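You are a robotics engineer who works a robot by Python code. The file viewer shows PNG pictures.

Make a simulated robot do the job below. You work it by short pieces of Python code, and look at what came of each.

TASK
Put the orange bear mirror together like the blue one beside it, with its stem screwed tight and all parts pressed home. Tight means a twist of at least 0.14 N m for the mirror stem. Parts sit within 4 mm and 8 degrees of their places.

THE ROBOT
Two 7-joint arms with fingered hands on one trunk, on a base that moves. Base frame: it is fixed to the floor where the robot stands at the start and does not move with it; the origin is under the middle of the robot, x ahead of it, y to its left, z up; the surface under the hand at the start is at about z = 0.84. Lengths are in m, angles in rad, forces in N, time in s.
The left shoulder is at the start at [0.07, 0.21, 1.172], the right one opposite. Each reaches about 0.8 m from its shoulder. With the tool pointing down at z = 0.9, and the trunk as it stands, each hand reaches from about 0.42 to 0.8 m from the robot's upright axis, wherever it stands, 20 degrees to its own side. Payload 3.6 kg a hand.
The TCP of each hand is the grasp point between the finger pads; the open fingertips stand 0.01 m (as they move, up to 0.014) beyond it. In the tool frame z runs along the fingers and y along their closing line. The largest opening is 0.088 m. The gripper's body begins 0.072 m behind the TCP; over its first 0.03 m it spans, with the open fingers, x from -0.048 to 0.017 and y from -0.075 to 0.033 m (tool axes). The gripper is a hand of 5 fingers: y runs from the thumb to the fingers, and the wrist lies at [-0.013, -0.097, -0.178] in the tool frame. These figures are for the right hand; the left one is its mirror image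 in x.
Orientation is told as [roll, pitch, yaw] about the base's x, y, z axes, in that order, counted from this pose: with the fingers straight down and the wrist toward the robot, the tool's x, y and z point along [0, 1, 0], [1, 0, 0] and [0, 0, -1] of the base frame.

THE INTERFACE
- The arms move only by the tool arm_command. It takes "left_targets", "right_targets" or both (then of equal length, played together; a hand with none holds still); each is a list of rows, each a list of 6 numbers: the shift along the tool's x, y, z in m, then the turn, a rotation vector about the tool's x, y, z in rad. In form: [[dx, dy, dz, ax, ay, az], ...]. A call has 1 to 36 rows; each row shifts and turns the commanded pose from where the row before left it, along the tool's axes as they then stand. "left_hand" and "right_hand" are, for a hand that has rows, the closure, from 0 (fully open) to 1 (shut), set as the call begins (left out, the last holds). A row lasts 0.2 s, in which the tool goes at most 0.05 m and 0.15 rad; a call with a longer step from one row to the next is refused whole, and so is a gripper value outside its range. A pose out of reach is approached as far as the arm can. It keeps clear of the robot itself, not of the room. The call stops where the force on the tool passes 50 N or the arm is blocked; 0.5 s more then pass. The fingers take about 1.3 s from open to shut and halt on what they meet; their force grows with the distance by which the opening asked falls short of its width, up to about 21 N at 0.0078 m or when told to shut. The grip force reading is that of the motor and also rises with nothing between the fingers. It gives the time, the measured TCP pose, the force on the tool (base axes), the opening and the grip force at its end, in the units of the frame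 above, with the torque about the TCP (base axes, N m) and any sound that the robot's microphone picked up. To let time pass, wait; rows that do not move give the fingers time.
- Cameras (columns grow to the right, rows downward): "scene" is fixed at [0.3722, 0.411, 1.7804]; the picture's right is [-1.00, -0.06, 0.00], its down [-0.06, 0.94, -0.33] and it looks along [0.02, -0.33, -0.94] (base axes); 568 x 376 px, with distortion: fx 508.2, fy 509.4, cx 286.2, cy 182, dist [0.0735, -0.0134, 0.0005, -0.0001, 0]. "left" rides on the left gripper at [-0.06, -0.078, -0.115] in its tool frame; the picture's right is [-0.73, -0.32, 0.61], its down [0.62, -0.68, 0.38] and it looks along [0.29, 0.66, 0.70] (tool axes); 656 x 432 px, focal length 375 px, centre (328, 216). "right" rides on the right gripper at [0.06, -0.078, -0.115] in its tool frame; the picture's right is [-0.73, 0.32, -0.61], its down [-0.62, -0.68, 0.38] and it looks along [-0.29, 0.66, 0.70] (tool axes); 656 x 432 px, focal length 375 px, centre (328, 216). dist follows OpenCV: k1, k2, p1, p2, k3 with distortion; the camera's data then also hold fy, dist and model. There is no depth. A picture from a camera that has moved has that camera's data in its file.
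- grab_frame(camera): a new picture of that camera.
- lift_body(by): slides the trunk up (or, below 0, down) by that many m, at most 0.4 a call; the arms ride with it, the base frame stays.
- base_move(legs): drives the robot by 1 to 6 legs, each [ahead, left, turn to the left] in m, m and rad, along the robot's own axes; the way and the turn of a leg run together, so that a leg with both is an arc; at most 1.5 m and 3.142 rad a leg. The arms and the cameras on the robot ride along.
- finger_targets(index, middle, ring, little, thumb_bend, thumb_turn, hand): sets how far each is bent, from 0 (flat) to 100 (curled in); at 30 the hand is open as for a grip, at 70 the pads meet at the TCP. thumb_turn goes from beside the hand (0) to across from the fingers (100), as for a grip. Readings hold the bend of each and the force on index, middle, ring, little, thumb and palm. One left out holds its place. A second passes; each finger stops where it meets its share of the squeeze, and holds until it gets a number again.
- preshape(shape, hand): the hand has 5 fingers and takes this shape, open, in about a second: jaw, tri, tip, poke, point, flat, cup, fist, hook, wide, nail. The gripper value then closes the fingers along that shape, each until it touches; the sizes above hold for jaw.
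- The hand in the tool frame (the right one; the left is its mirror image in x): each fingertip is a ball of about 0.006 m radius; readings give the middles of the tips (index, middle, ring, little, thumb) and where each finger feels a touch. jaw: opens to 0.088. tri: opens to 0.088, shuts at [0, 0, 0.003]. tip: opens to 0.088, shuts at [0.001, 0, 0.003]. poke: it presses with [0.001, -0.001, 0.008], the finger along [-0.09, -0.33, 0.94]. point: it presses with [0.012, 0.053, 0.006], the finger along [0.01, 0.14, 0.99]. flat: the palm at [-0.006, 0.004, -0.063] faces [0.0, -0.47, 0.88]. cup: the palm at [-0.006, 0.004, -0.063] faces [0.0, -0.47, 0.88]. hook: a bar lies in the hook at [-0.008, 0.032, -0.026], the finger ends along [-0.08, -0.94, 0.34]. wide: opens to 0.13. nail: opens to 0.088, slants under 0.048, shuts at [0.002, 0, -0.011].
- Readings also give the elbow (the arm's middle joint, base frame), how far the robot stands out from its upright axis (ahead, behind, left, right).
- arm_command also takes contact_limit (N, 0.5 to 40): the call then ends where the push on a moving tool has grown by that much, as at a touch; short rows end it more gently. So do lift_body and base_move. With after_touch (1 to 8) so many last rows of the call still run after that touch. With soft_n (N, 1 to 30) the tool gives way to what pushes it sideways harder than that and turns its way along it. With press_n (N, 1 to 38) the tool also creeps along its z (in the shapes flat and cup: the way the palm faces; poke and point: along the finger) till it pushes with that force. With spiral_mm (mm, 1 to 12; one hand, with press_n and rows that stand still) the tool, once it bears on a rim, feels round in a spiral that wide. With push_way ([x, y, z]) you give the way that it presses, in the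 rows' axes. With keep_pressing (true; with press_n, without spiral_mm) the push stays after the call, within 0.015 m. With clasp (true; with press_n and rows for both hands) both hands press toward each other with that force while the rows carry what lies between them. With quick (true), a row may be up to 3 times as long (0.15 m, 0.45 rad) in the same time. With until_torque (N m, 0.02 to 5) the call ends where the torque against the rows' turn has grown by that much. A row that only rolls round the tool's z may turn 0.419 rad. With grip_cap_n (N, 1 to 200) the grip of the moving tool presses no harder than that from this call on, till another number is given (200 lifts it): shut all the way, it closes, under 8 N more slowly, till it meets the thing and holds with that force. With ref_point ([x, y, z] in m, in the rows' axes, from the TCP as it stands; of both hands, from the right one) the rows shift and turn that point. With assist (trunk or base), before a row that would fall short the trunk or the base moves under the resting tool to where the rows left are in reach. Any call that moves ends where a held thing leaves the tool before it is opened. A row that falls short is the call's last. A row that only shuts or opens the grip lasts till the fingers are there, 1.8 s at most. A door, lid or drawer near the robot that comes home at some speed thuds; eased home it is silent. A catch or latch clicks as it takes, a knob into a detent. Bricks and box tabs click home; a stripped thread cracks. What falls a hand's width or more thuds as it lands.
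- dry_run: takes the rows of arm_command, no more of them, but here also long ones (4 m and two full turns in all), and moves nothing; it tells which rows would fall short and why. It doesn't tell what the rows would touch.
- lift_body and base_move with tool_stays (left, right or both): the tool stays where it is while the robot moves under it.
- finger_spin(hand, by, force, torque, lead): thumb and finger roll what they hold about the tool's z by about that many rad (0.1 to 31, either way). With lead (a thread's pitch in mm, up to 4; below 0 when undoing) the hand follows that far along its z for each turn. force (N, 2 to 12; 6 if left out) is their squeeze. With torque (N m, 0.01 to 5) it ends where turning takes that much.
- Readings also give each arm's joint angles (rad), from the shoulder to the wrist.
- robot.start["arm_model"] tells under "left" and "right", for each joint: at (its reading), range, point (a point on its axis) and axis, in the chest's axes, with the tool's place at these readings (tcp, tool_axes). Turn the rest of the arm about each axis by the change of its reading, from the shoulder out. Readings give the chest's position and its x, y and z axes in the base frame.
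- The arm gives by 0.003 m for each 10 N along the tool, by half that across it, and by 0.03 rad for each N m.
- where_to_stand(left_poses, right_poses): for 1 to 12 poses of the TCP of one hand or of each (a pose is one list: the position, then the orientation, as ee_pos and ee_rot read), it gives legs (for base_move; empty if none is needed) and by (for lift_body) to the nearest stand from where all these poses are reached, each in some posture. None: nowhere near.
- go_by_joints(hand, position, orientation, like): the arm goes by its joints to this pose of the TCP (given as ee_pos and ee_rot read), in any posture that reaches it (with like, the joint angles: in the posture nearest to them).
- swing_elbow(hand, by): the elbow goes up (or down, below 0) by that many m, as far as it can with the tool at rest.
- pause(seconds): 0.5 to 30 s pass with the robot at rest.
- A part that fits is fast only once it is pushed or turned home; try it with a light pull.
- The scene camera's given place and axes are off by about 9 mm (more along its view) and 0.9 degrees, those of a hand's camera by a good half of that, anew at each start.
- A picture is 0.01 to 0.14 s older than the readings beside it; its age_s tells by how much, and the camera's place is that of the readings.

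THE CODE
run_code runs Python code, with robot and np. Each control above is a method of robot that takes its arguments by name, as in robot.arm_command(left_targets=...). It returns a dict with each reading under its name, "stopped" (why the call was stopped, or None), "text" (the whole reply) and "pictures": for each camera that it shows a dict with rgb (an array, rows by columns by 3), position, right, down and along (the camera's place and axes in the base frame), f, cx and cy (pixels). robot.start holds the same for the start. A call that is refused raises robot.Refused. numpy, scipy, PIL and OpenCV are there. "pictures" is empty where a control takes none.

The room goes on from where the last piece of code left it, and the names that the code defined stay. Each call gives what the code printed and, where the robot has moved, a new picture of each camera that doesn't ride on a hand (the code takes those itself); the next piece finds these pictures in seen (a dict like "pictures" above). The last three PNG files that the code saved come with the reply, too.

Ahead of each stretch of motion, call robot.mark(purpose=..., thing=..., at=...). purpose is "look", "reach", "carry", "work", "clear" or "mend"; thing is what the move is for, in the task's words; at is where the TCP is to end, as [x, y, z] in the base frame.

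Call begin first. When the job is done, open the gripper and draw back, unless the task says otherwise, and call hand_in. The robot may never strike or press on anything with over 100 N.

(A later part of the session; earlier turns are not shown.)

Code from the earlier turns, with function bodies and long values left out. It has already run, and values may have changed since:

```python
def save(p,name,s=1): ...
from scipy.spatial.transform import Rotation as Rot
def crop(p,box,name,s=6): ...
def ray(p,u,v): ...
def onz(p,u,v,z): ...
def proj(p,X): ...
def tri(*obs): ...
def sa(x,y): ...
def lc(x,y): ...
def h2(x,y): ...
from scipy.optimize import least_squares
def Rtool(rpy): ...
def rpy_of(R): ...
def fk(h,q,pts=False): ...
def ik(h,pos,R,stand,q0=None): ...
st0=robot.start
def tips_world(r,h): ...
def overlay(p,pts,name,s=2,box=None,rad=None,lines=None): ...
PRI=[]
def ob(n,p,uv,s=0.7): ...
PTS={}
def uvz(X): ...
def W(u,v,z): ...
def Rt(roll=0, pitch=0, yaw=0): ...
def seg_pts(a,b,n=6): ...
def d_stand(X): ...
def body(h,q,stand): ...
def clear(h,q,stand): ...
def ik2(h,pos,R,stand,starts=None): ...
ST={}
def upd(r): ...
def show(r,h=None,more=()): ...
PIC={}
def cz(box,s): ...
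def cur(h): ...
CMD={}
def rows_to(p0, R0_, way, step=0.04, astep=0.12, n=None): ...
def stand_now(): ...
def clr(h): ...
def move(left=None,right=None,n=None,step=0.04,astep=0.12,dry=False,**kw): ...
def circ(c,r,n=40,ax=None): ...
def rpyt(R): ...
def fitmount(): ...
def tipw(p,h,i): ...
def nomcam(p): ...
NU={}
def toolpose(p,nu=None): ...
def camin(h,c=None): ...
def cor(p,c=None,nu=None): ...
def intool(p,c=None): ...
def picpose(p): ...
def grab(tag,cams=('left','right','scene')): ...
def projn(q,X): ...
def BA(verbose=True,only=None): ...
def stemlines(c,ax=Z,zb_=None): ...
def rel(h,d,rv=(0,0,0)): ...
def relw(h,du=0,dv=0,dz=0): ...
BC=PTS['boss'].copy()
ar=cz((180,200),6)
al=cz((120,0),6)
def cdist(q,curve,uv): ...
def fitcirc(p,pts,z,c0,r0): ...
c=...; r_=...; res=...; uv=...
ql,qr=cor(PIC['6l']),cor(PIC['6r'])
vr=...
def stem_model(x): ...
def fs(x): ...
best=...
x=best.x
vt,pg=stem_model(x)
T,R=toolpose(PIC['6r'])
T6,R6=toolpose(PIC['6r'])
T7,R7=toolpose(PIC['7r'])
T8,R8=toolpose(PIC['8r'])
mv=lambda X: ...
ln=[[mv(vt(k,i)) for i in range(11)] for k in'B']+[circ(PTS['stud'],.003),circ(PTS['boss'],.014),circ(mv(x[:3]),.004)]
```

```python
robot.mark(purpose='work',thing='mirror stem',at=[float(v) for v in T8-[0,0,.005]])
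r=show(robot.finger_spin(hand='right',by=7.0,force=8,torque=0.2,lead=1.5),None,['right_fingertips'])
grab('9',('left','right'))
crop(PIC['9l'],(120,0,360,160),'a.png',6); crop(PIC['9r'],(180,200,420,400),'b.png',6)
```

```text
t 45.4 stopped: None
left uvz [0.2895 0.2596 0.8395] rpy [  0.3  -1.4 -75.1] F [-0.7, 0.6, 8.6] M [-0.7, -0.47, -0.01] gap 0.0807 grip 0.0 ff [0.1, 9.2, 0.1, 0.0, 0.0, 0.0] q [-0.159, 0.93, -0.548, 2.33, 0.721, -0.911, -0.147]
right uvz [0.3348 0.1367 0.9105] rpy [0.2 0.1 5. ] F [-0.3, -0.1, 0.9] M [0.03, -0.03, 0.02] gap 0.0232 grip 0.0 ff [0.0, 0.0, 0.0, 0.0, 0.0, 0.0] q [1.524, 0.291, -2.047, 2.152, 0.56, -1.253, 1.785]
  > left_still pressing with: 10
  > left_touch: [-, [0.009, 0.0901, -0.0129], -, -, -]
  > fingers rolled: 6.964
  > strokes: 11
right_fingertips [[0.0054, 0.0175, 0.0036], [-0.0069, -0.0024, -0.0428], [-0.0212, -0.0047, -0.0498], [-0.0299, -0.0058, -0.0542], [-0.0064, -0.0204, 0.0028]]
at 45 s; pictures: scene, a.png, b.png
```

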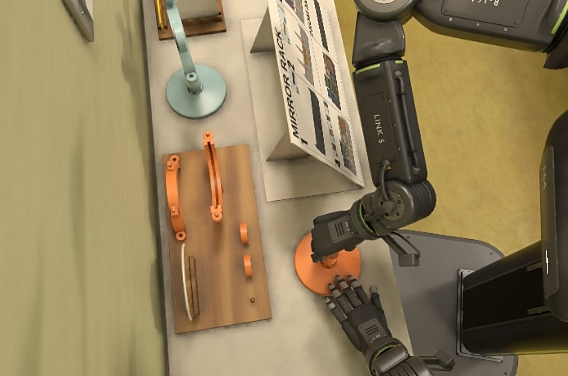

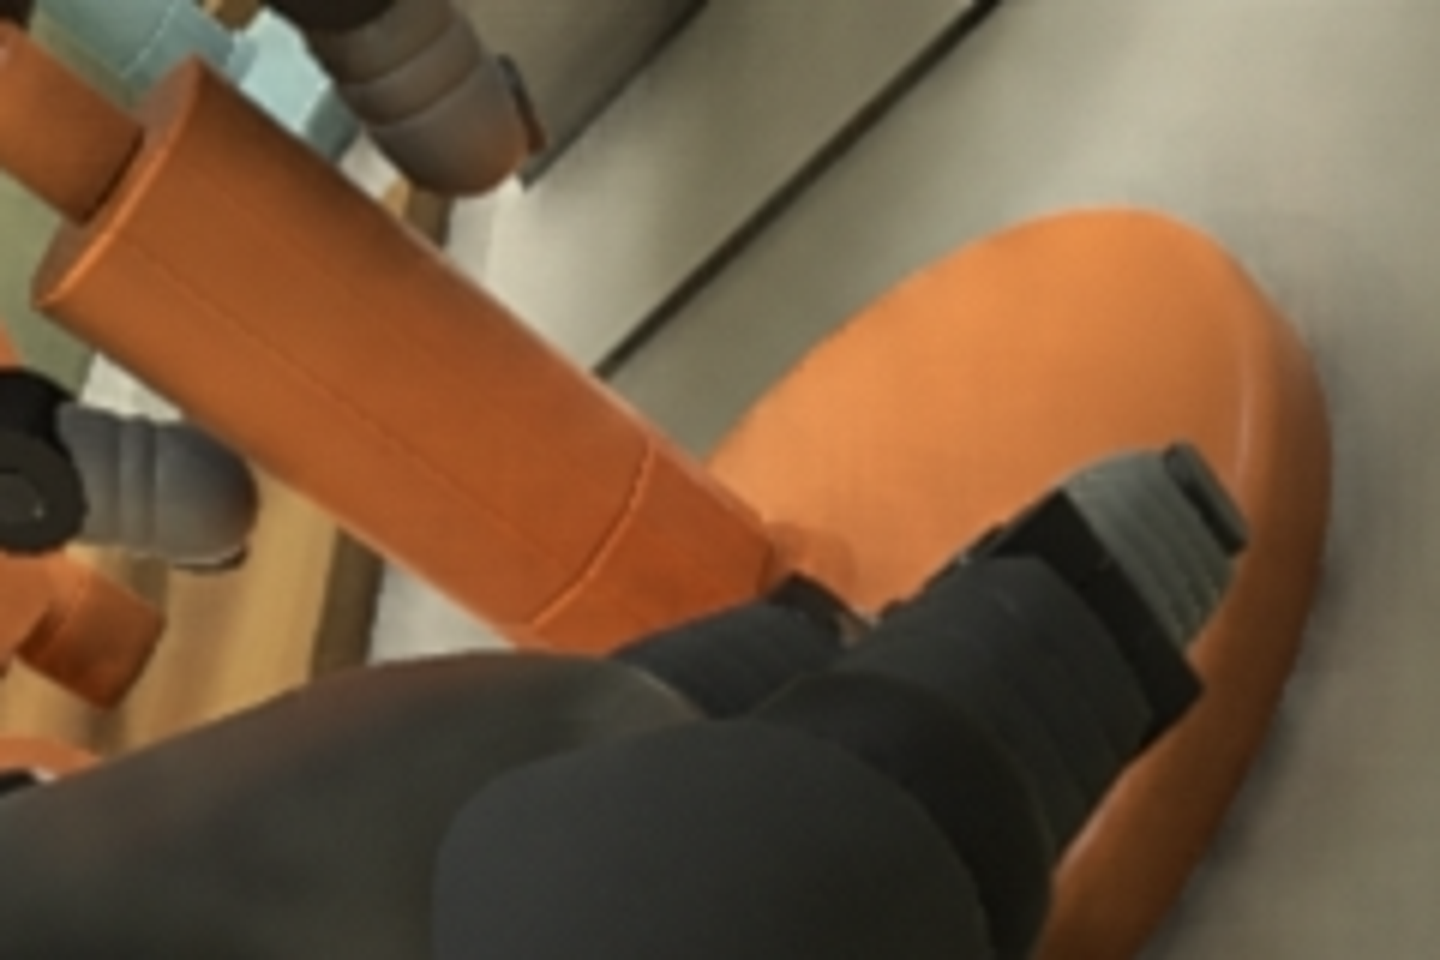

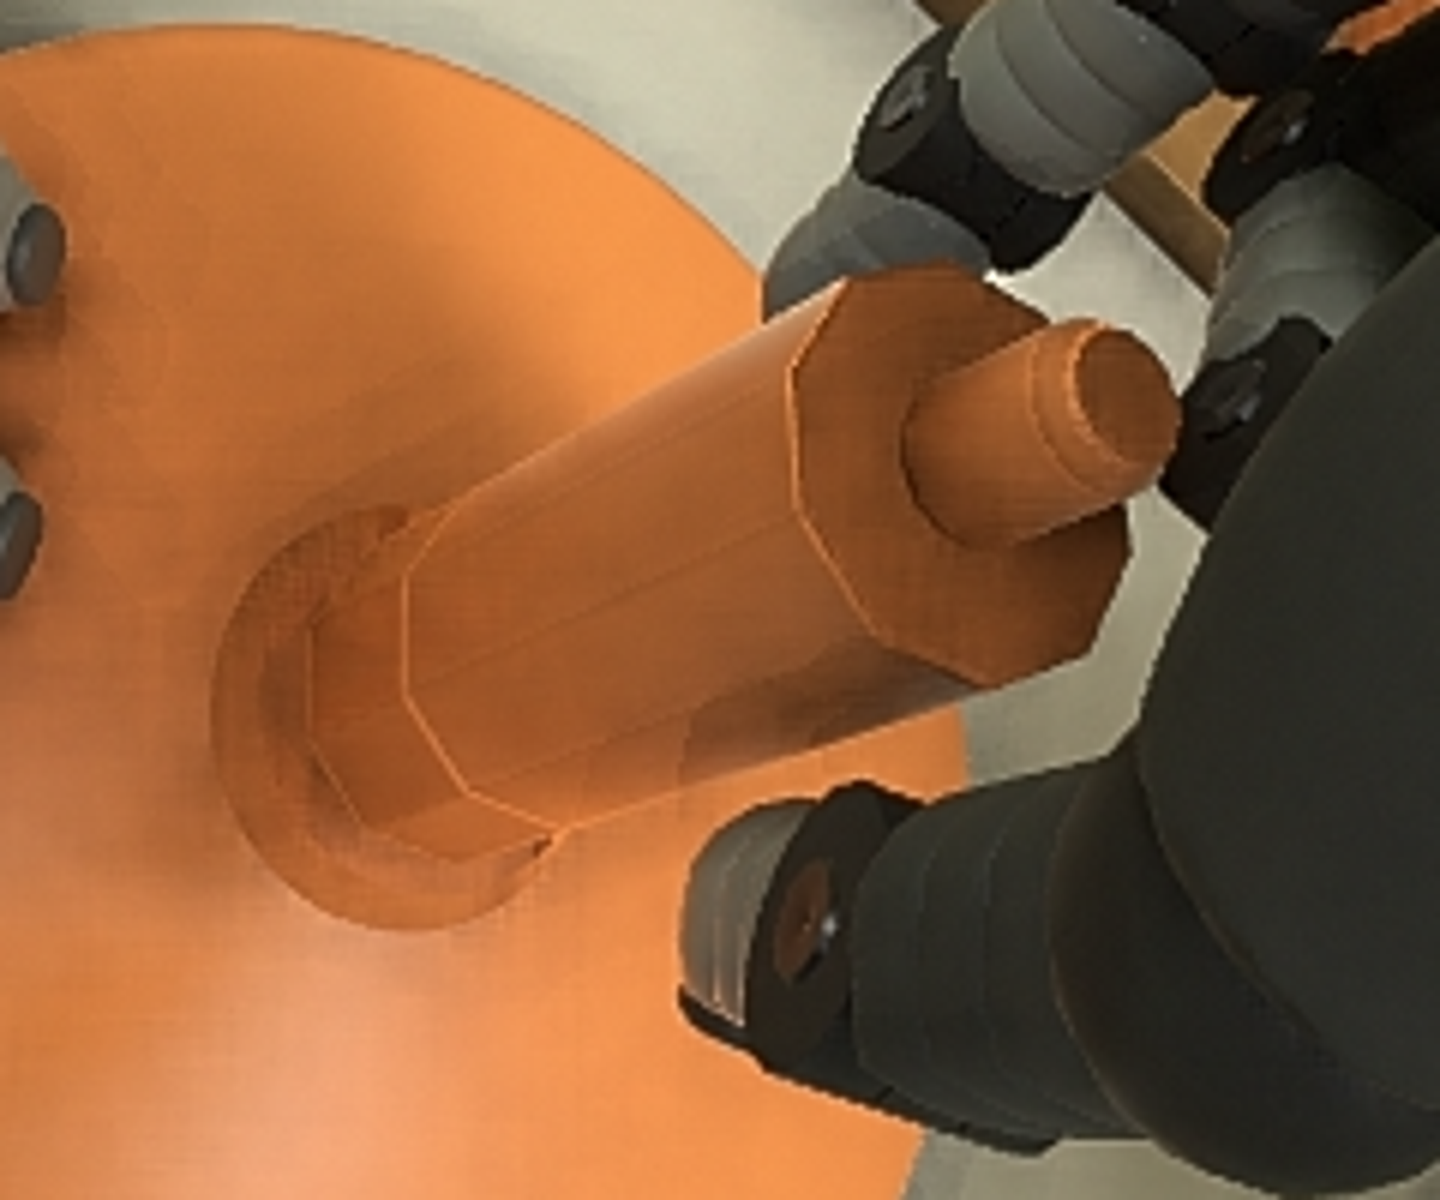

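```python
r=show(robot.finger_spin(hand='right',by=19.0,force=8,torque=0.2,lead=1.5),None,['right_fingertips'])
grab('10',('left','right'))
crop(PIC['10l'],(120,0,360,160),'a.png',6); crop(PIC['10r'],(180,200,420,400),'b.png',6)
```

```text
t 114.6 stopped: None
left uvz [0.2888 0.2604 0.8372] rpy [  0.3  -1.8 -75.3] F [-2.8, 0.5, 9.8] M [-0.81, -0.53, -0.07] gap 0.0807 grip 0.1 ff [0.1, 10.7, 0.1, 0.0, 0.0, 0.0] q [-0.155, 0.937, -0.552, 2.334, 0.723, -0.904, -0.145]
right uvz [0.3224 0.137  0.9053] rpy [ -0.7  -0.2 -66.8] F [-0.4, -0.5, 0.3] M [-0.02, -0.02, -0.03] gap 0.0287 grip 0.0 ff [0.1, 0.0, 0.0, 0.1, 0.0, 0.1] q [1.836, -0.279, -2.262, 1.82, 1.496, -1.407, 2.908]
  > left_mean force: [-1.61, 1.23, 9.54]
  > left_still pressing with: 10
  > left_touch: [-, [0.0089, 0.0911, -0.0141], -, -, -]
  > right_mean force: [-1.59, -1.21, -0.34]
  > fingers rolled: 16.092
  > strokes: 21
right_fingertips [[0.0, 0.021, 0.0043], [-0.0071, -0.0037, -0.0401], [-0.0209, -0.0063, -0.0457], [-0.0301, -0.0068, -0.0513], [-0.0005, -0.0213, 0.0031]]
at 115 s; pictures: scene, a.png, b.png
```

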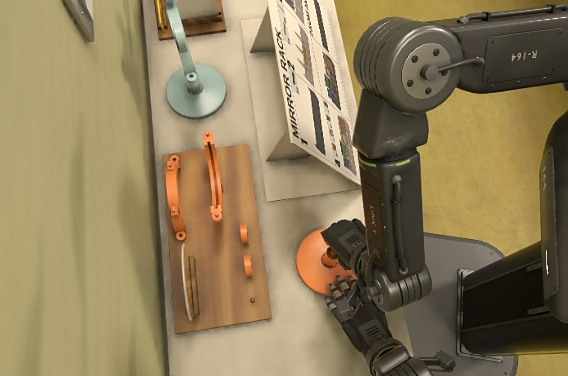

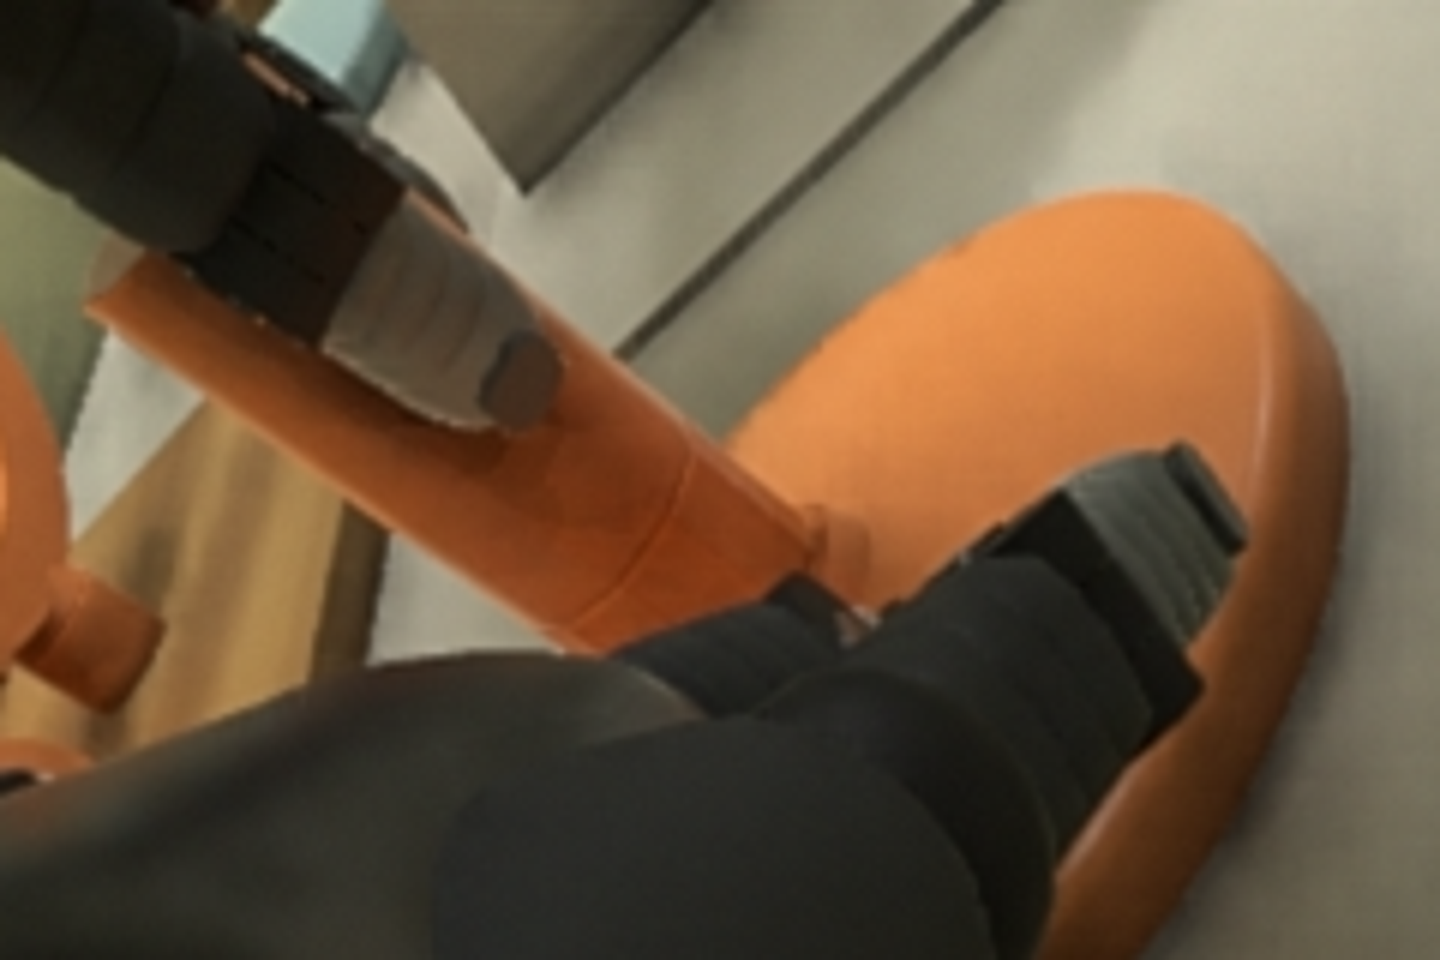

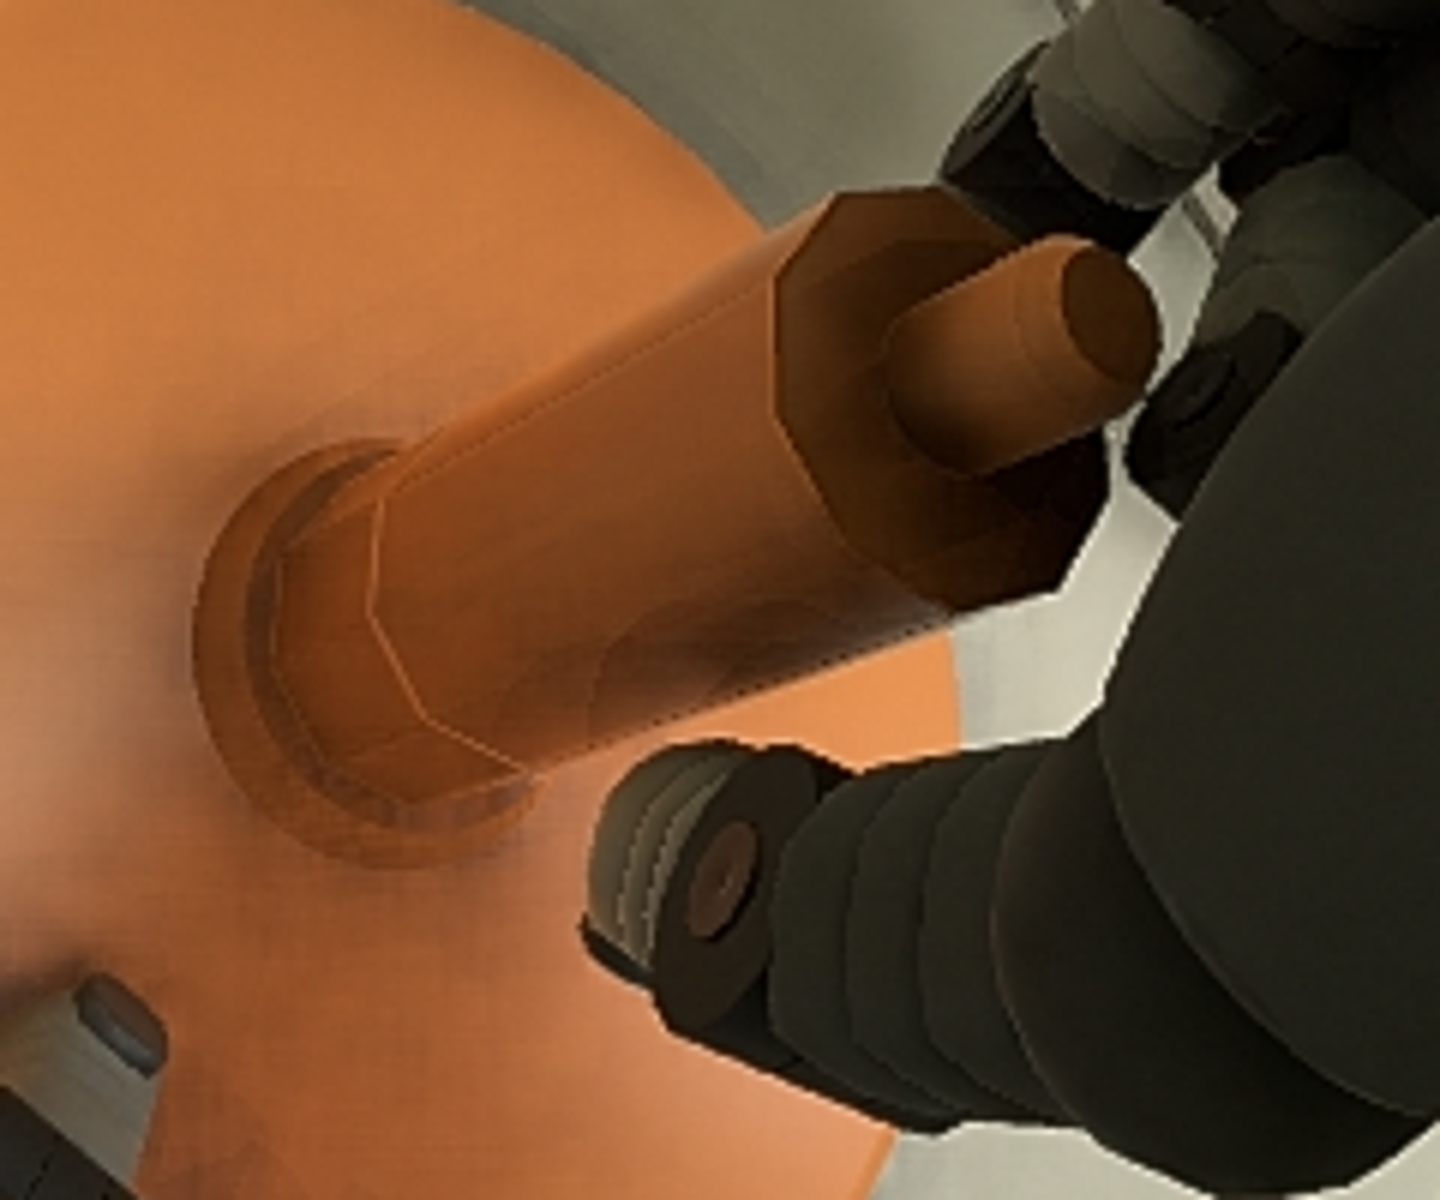

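```python
print(r['text']); print([k for k in r if k not in st0])
print(uvz(picpose(PIC['10r'])[0]),rpyt(picpose(PIC['10r'])[1]))
grab('10',('scene',))
save(PIC['10r'],'right.png',2); save(PIC['10l'],'left.png',2); crop(PIC['10s'],(270,180,470,376),'scene.png',6)
```

```text
time: 114.6
left_ee_pos: [0.2206, 0.3202, 0.8372]
left_ee_rot: [0.006, -0.031, -1.08]
left_ft_force: [-2.8, 0.5, 9.8]
left_mean force: [-1.61, 1.23, 9.54]
left_still pressing with: 10
left_moment: [-0.81, -0.53, -0.07]
left_finger_gap: 0.0807
left_grip_force: 0.1
left_shape: flat
left_bend: [0.0, 0.0, 0.0, 0.0, 32.0, 0.0]
left_finger forces: [0.1, 10.7, 0.1, 0.0, 0.0, 0.0]
left_fingertips: [[-0.0097, 0.0811, -0.0209], [0.009, 0.0895, -0.0174], [0.0269, 0.0816, -0.02], [0.0468, 0.0638, -0.0316], [-0.0342, 0.0482, -0.0402]]
left_touch: [-, [0.0089, 0.0911, -0.0141], -, -, -]
left_joint angles: [-0.155, 0.937, -0.552, 2.334, 0.723, -0.904, -0.145]
left_elbow: [-0.0009, 0.6426, 1.0367]
right_ee_pos: [0.2819, 0.208, 0.9053]
right_ee_rot: [-0.012, -0.003, -0.932]
right_ft_force: [-0.4, -0.5, 0.3]
right_mean force: [-1.59, -1.21, -0.34]
right_moment: [-0.02, -0.02, -0.03]
right_finger_gap: 0.0287
right_grip_force: 0.0
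right_shape: tip
right_bend: [55.0, 93.0, 95.0, 96.0, 57.0, 100.0]
right_finger forces: [0.1, 0.0, 0.0, 0.1, 0.0, 0.1]
right_fingertips: [[0.0, 0.021, 0.0043], [-0.0071, -0.0037, -0.0401], [-0.0209, -0.0063, -0.0457], [-0.0301, -0.0068, -0.0513], [-0.0005, -0.0213, 0.0031]]
right_joint angles: [1.836, -0.279, -2.262, 1.82, 1.496, -1.407, 2.908]
right_elbow: [0.2542, 0.0739, 1.2856]
trunk travel left (down, up): [-0.768, 0.172]
robot x, y, heading: [-0.0942, 0.201, -0.067]
stands out: [0.424, 0.267, 0.526, 0.274]
chest position: [-0.0933, 0.2036, 1.2313]
chest axes: [[0.9976, -0.0694, -0.0007], [0.0694, 0.9976, -0.0016], [0.0008, 0.0015, 1.0]]
fingers rolled: 16.092
strokes: 21
['left_mean force', 'left_still pressing with', 'left_touch', 'right_mean force', 'fingers rolled', 'strokes']
[0.3226 0.1369 0.9063] [ -0.6   -0.29 -66.67]
at 115 s; pictures: right.png, left.png, scene.png
```

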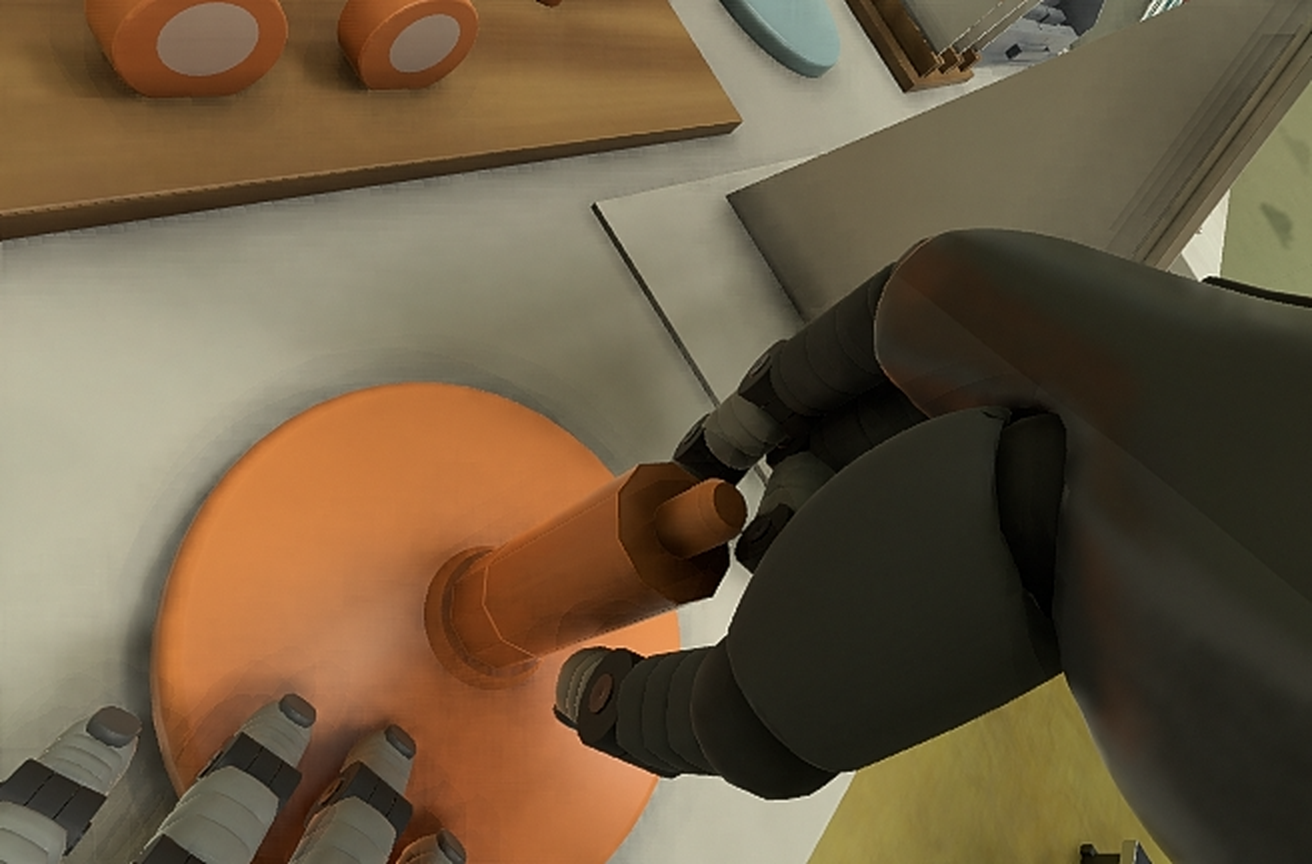

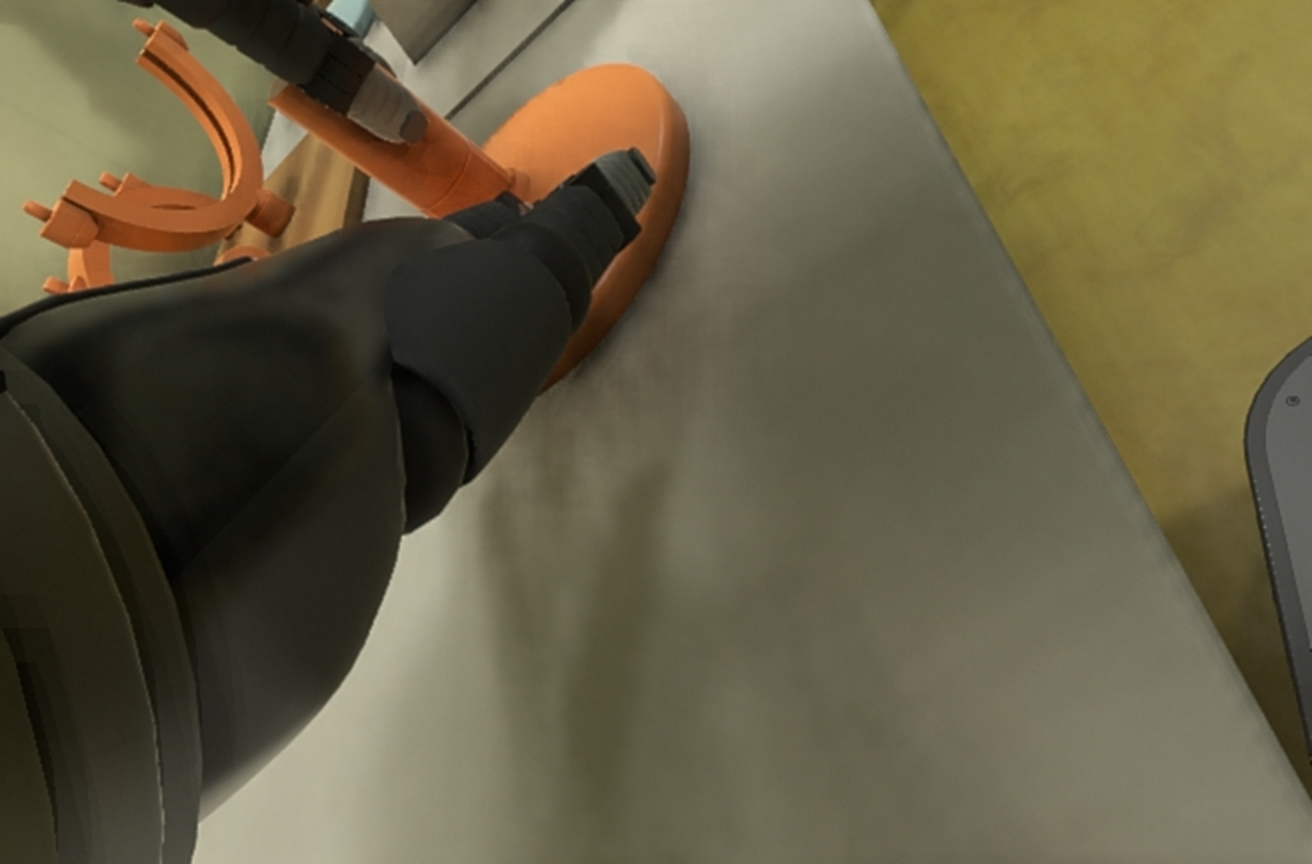

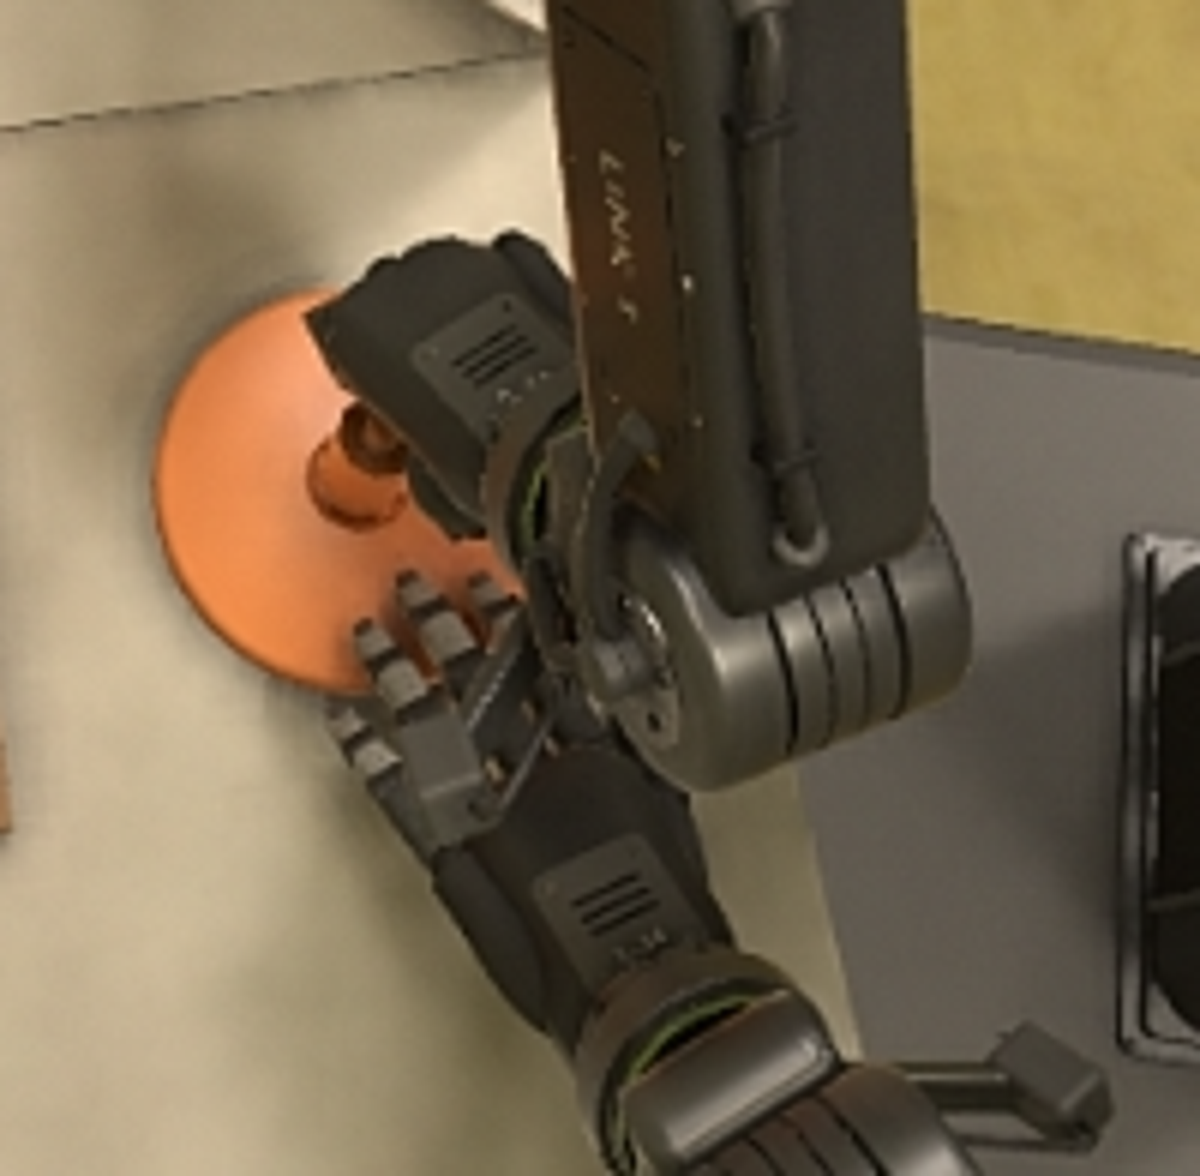

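```python
h2_=cz((0,0),2);p=PIC['10r']
for n,xy in dict(b2=(741,123),gus=(727,194),st2=(595,204)).items(): ob(n,p,h2_(*xy),.8)
for n,xy in dict(gus=(526,193)).items(): ob(n,PIC['10l'],al(*xy),.7)
ob('lowR',PIC['10l'],h2_(137,22),1);ob('lowL',PIC['10l'],h2_(28,206),1)
for n,xy in dict(gus=(529,186)).items(): ob(n,PIC['9l'],al(*xy),1.5)
BA(only=['b2','gus','st2','lowR','lowL'])
def fitstem(pr,vr,peg,pl=None,sil=None,fixtilt=True,x0=None):
    qr=cor(pr)
    def fs(x):
        vt,pg=stem_model(x); r=[proj(qr,vt(*k))-ar(*xy) for k,xy in vr.items()]+[proj(qr,pg)-ar(*peg)]
        if pl is not None:
            for k,pts in sil.items(): r.append(cdist(cor(pl),[vt(k,i) for i in range(11)],[al(*z) for z in pts]))
        r.append([(x[8]-.058)/.004,(x[9]-.014)/.001,(x[6]-.0126)/.0004,x[3]/.002,x[4]/.002])
        return np.concatenate(r)
    best=min((least_squares(fs,np.r_[BC[:2],.862,0,0,ph,.013,.013,.055,.014],x_scale=1e-3) for ph in np.arange(10)*.63),key=lambda s:s.cost)
    x=best.x;print(round(best.cost,1),best.fun.round(1));print('bottom',uvz(x[:3]),x[5:].round(4),'phase',np.degrees(x[5])%36);return x
vr10={('T',-1):(936,187),('T',0):(835,194),('T',1):(776,277),('T',2):(776,410),('T',3):(838,541),('T',4):(952,611),('T',5):(1058,590),('T',6):(1110,490),
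('S',1):(381,502),('S',2):(371,614),('S',3):(426,720),('S',4):(525,772),('B',1):(282,552),('B',2):(273,654),('B',3):(322,752),('B',4):(412,802)}
x10=fitstem(PIC['10r'],vr10,(1108,322),PIC['10l'],{'S':[(692,450),(665,515),(615,580),(575,620)],'T':[(90,305),(125,278)]})
vr9={('T',0):(945,262),('T',1):(845,280),('T',2):(792,370),('T',3):(799,510),('T',4):(872,632),('T',5):(990,686),('T',6):(1090,652),('T',7):(1131,550),
('S',2):(405,578),('S',3):(407,692),('S',4):(467,792),('S',5):(560,832),('B',2):(312,625),('B',3):(312,735),('B',4):(367,826),('B',5):(455,862)}
x9=fitstem(PIC['9r'],vr9,(1128,395),PIC['9l'],{'S':[(648,445),(630,505),(580,580),(535,622)],'T':[(42,303),(105,250),(165,165),(197,75)]})
c,r_,uv,res=fitcirc(PIC['10r'],[ar(*z) for z in[(246,610),(258,540),(300,480),(360,455),(262,700),(310,780),(380,825),(440,832),(500,815)]],.8611,PTS['boss'],.014);print('boss',uvz(c),r_,res)
vt,pg=stem_model(x10);print('peg',uvz(pg))
T,R=toolpose(PIC['10r']);print('tool',uvz(T),rpyt(R),'axis in tool',R.T@(np.r_[x10[:2],T[2]]-T))
ln=[[vt(k,i) for i in range(11)] for k in'BST']+[circ(c,.014)]
overlay(cor(PIC['10l']),[],'a.png',6,(120,0,360,160),lines=ln);overlay(cor(PIC['10r']),[],'b.png',6,(180,200,420,400),lines=ln)
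```

```text
cost 35.0
scene [ 2.5 -6.6  4.9] [ 0.63  0.72 -1.13] sd [3.5 3.6 2.2]
left [-4.3  6.9 -5.2] [-0.18 -0.27  0.12] sd [0.8 0.7 1.2]
right [-0.6  2.5 11.4] [0.56 0.45 0.35] sd [0.6 0.7 1.1]
b2 [ 0.4466 -0.1156  0.8489] sd [1.2 1.3 1.2] 0s(0.2,0.1) 2l(0.2,-0.1) 3l(-0.1,-0.1) 6l(0.1,0.0) 10r(0.1,-0.4)
lowR [ 0.5162 -0.103   0.9461] sd [1.1 1.1 1.3] 0s(0.2,0.2) 0r(0.4,0.2) 2l(0.1,0.2) 3l(0.1,-0.1) 10l(-0.4,0.3)
lowL [0.5167 0.0493 0.9461] sd [1.1 0.9 1.2] 0s(0.2,-0.2) 1r(-0.0,-0.1) 3l(0.1,0.2) 10l(-0.4,-0.2)
gus [ 0.4161 -0.0779  0.8422] sd [1.4 1.8 1.3] 2l(0.0,0.0) 0s(-0.8,-0.4) 3l(-0.2,-0.5) 6l(-0.2,-0.2) 10r(-0.4,0.6) 10l(0.1,0.4) 9l(-0.2,0.2)
st2 [0.4262 0.007  0.842 ] sd [1.4 1.6 1.4] 3l(-0.2,-0.2) 0s(-0.5,-0.2) 10r(-0.2,0.3)
tips 0l(-0.1,0.9) 0l(0.2,0.5) 0r(-0.4,-1.2) 0r(0.5,-1.4) 0r(0.6,0.7) 0l(-4.3,-4.6) 2r(0.5,-0.1) 3r(-0.6,1.9)
nu 3l[0.2, 0.2, 0.2, -0.1, -0.0, -0.0] 6l[-0.4, -0.9, 0.8, -0.0, -0.0, -0.1] 10r[-0.2, 0.3, -0.5, 0.0, 0.0, 0.0] 10l[0.3, 0.4, 0.1, -0.0, -0.0, 0.1] 9l[0.0, 0.0, 0.0, -0.0, -0.0, 0.0] 6r[-0.1, -0.3, 0.0, -0.0, 0.0, 0.0]
7.4 [ 0.4  0.2  0.6 -0.3 -0.6 -0.4 -0.6  0.1  0.9  0.3  0.3 -0.1 -0.6 -0.2
 -0.6  0.9  0.  -0.6 -0.  -0.3 -0.  -0.4 -0.5 -0.7  0.5  0.3  0.   1.2
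  0.4  1.3  0.7  0.7 -0.2 -1.4  0.6 -0.1 -0.7  0.1 -0.1 -0.   0.3 -1.
 -0.5  0.  -0.6]
bottom [0.3295 0.1396 0.8623] [0.1356 0.0124 0.0147 0.0593 0.013 ] phase 7.771788528228362
5.7 [-0.1 -0.2  0.5 -0.4 -0.5  0.1 -0.1 -0.2  0.6  0.3 -0.5  0.3 -1.3  0.2
 -0.7  0.4  0.6 -0.3  0.  -0.2  0.2 -0.4  0.9 -0.4  0.2  0.4 -0.3  0.2
  0.   0.4  0.8  0.6 -0.  -0.5 -0.2 -0.4 -0.6 -0.4 -0.4  0.9  1.2 -0.3
  0.5 -0.4 -0.1  0.4  0.1]
bottom [0.3337 0.139  0.8641] [0.8327 0.0125 0.0151 0.0601 0.0136] phase 11.708875332419233
boss [0.3295 0.1388 0.8611] 0.014329575640282317 [-0.2  0.6  0.7 -0.8 -0.7 -0.1  0.3  0.1 -0. ]
peg [0.3294 0.1396 0.9346]
tool [0.3225 0.1372 0.9058] [ -0.61  -0.24 -66.66] axis in tool [ 7.37165931e-03  5.76818178e-04 -7.57040973e-05]
at 115 s; pictures: a.png, b.png
```

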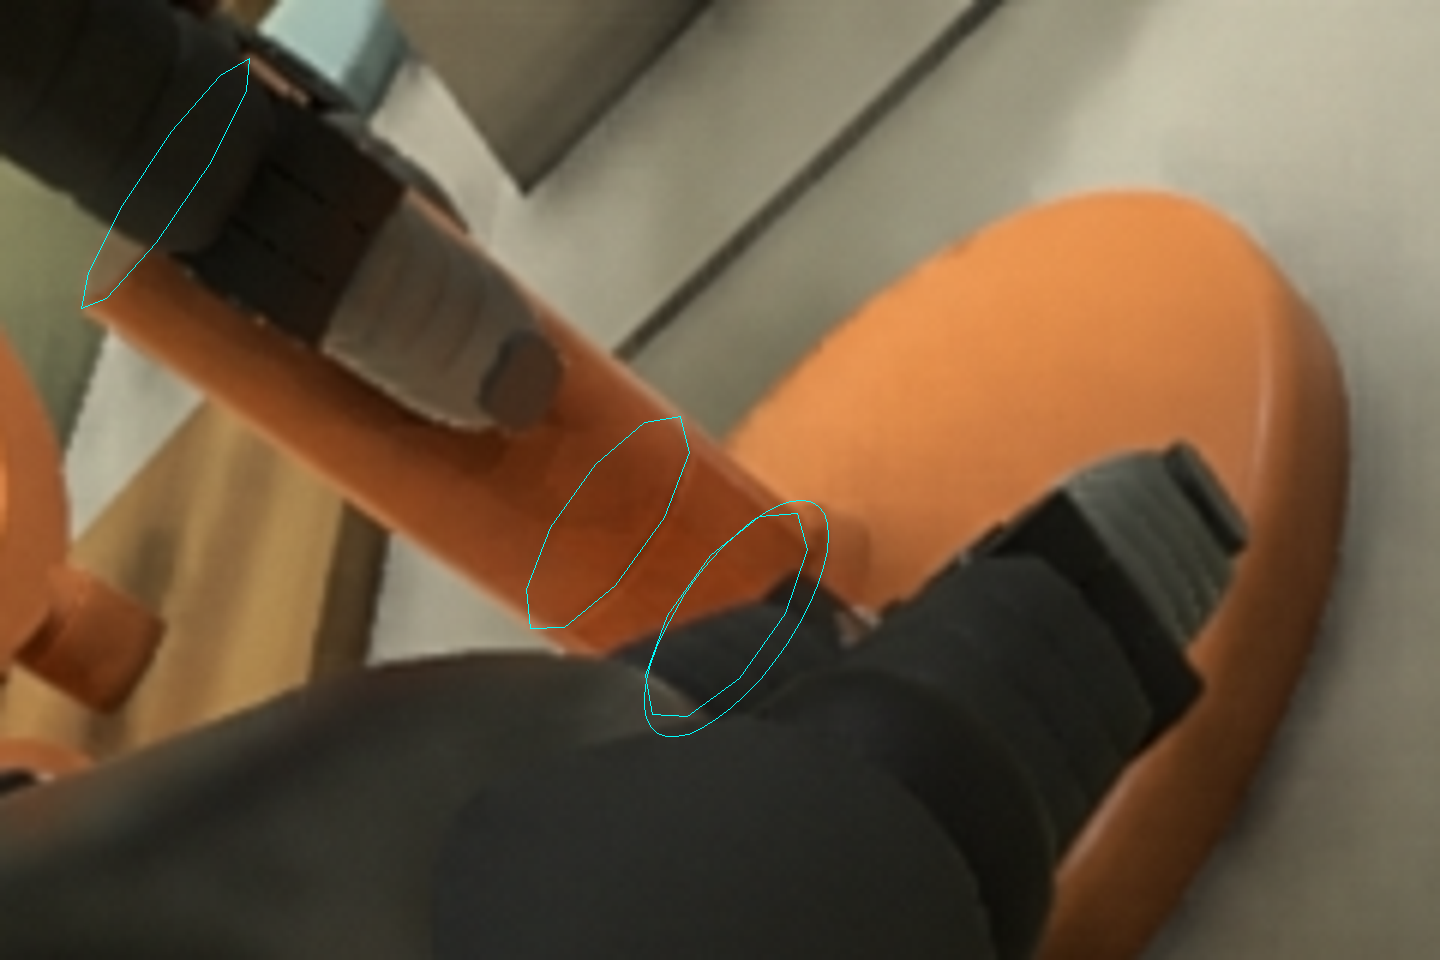

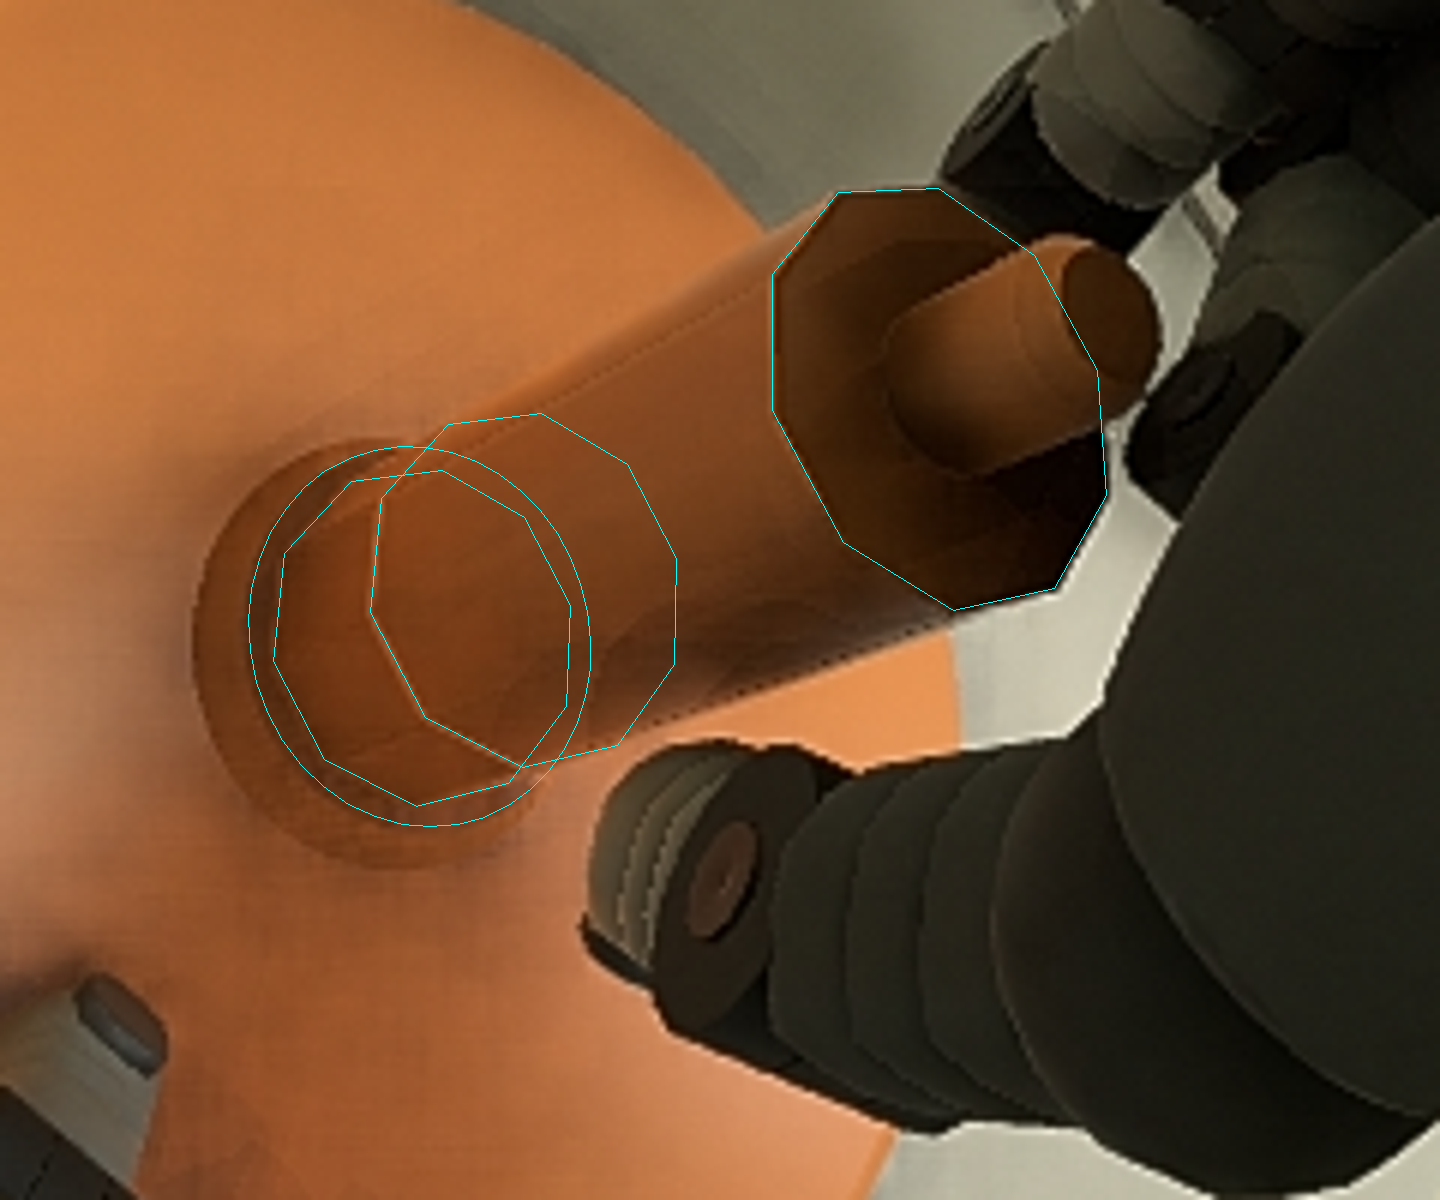

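```python
PRI.append(lambda X:[(X['stemtop'][2]-X['b1'][2]-0.0598)/0.0006,(X['stempeg'][2]-X['stemtop'][2]-0.0133)/0.0005])
BA(only=['stemtop','stempeg','b3'])
x10=fitstem(PIC['10r'],vr10,(1108,322),PIC['10l'],{'S':[(692,450),(665,515),(615,580),(575,620)],'T':[(90,305),(125,278)]})
CMD['right']=toolpose(PIC['10r'])
print(robot.dry_run(right_targets=[[0.]*6])['text'], tips_world(ST,'right').round(4)[[0,4]])
```

```text
cost 43.2
scene [ 2.7 -6.   5. ] [ 0.67  0.71 -1.1 ] sd [3.5 3.6 2.2]
left [-4.6  7.  -4.4] [-0.16 -0.16  0.13] sd [0.8 0.7 1.1]
right [-0.3  2.  11.8] [0.39 0.37 0.31] sd [0.6 0.7 1.1]
stempeg [0.4793 0.1878 0.919 ] sd [0.8 0.6 1.2] 0s(-0.1,0.1) 0l(-0.1,0.0) 2r(-1.1,0.3) 3r(1.1,0.4)
b3 [0.449  0.2229 0.8479] sd [0.7 0.6 1.2] 0s(0.2,-0.0) 0l(0.4,-0.4) 2r(0.1,-0.0) 2l(0.3,-0.6) 3r(-0.8,-0.3)
stemtop [0.4792 0.1877 0.906 ] sd [0.8 0.6 1.3] 2r(-0.2,-0.3) 0l(-0.5,0.3) 3r(1.8,-1.2)
tips 0l(-0.2,0.7) 0l(-0.0,0.4) 0r(-0.5,-1.2) 0r(0.5,-1.4) 0r(0.6,0.7) 0l(-3.5,-3.7) 2r(0.3,0.0) 3r(-0.8,2.0)
nu 3l[0.2, 0.2, 0.1, -0.1, -0.0, -0.0] 6l[-0.5, -0.9, 0.8, -0.0, -0.0, -0.1] 10r[-0.2, 0.3, -0.5, 0.0, 0.0, 0.0] 10l[0.3, 0.4, 0.1, -0.0, -0.0, 0.1] 9l[0.0, 0.0, 0.0, -0.0, -0.0, 0.0] 6r[-0.3, -0.3, -0.1, -0.0, 0.0, 0.0]
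7.0 [ 0.3  0.2  0.5 -0.2 -0.7 -0.2 -0.8  0.3  0.8  0.5  0.2  0.1 -0.7 -0.2
 -0.7  0.9  0.1 -0.7  0.1 -0.5  0.1 -0.6 -0.3 -0.9  0.4  0.2 -0.   1.1
  0.3  1.1  0.7  0.5 -0.2 -1.3  0.  -0.3 -0.7  0.2  0.6  0.3  0.4 -0.9
 -0.3  0.1 -0.4]
bottom [0.3295 0.1388 0.8613] [6.4209 0.0125 0.0149 0.0597 0.0131] phase 7.891797310957827
every row is in reach
right fingertips at the last pose, as now bent (base frame): [[0.295, 0.191, 0.902], [0.275, 0.207, 0.946], [0.262, 0.201, 0.952], [0.254, 0.196, 0.958], [0.27, 0.225, 0.902]] [[0.2944 0.1911 0.9011]
 [0.2688 0.2248 0.9021]]
at 115 s; pictures: scene
```

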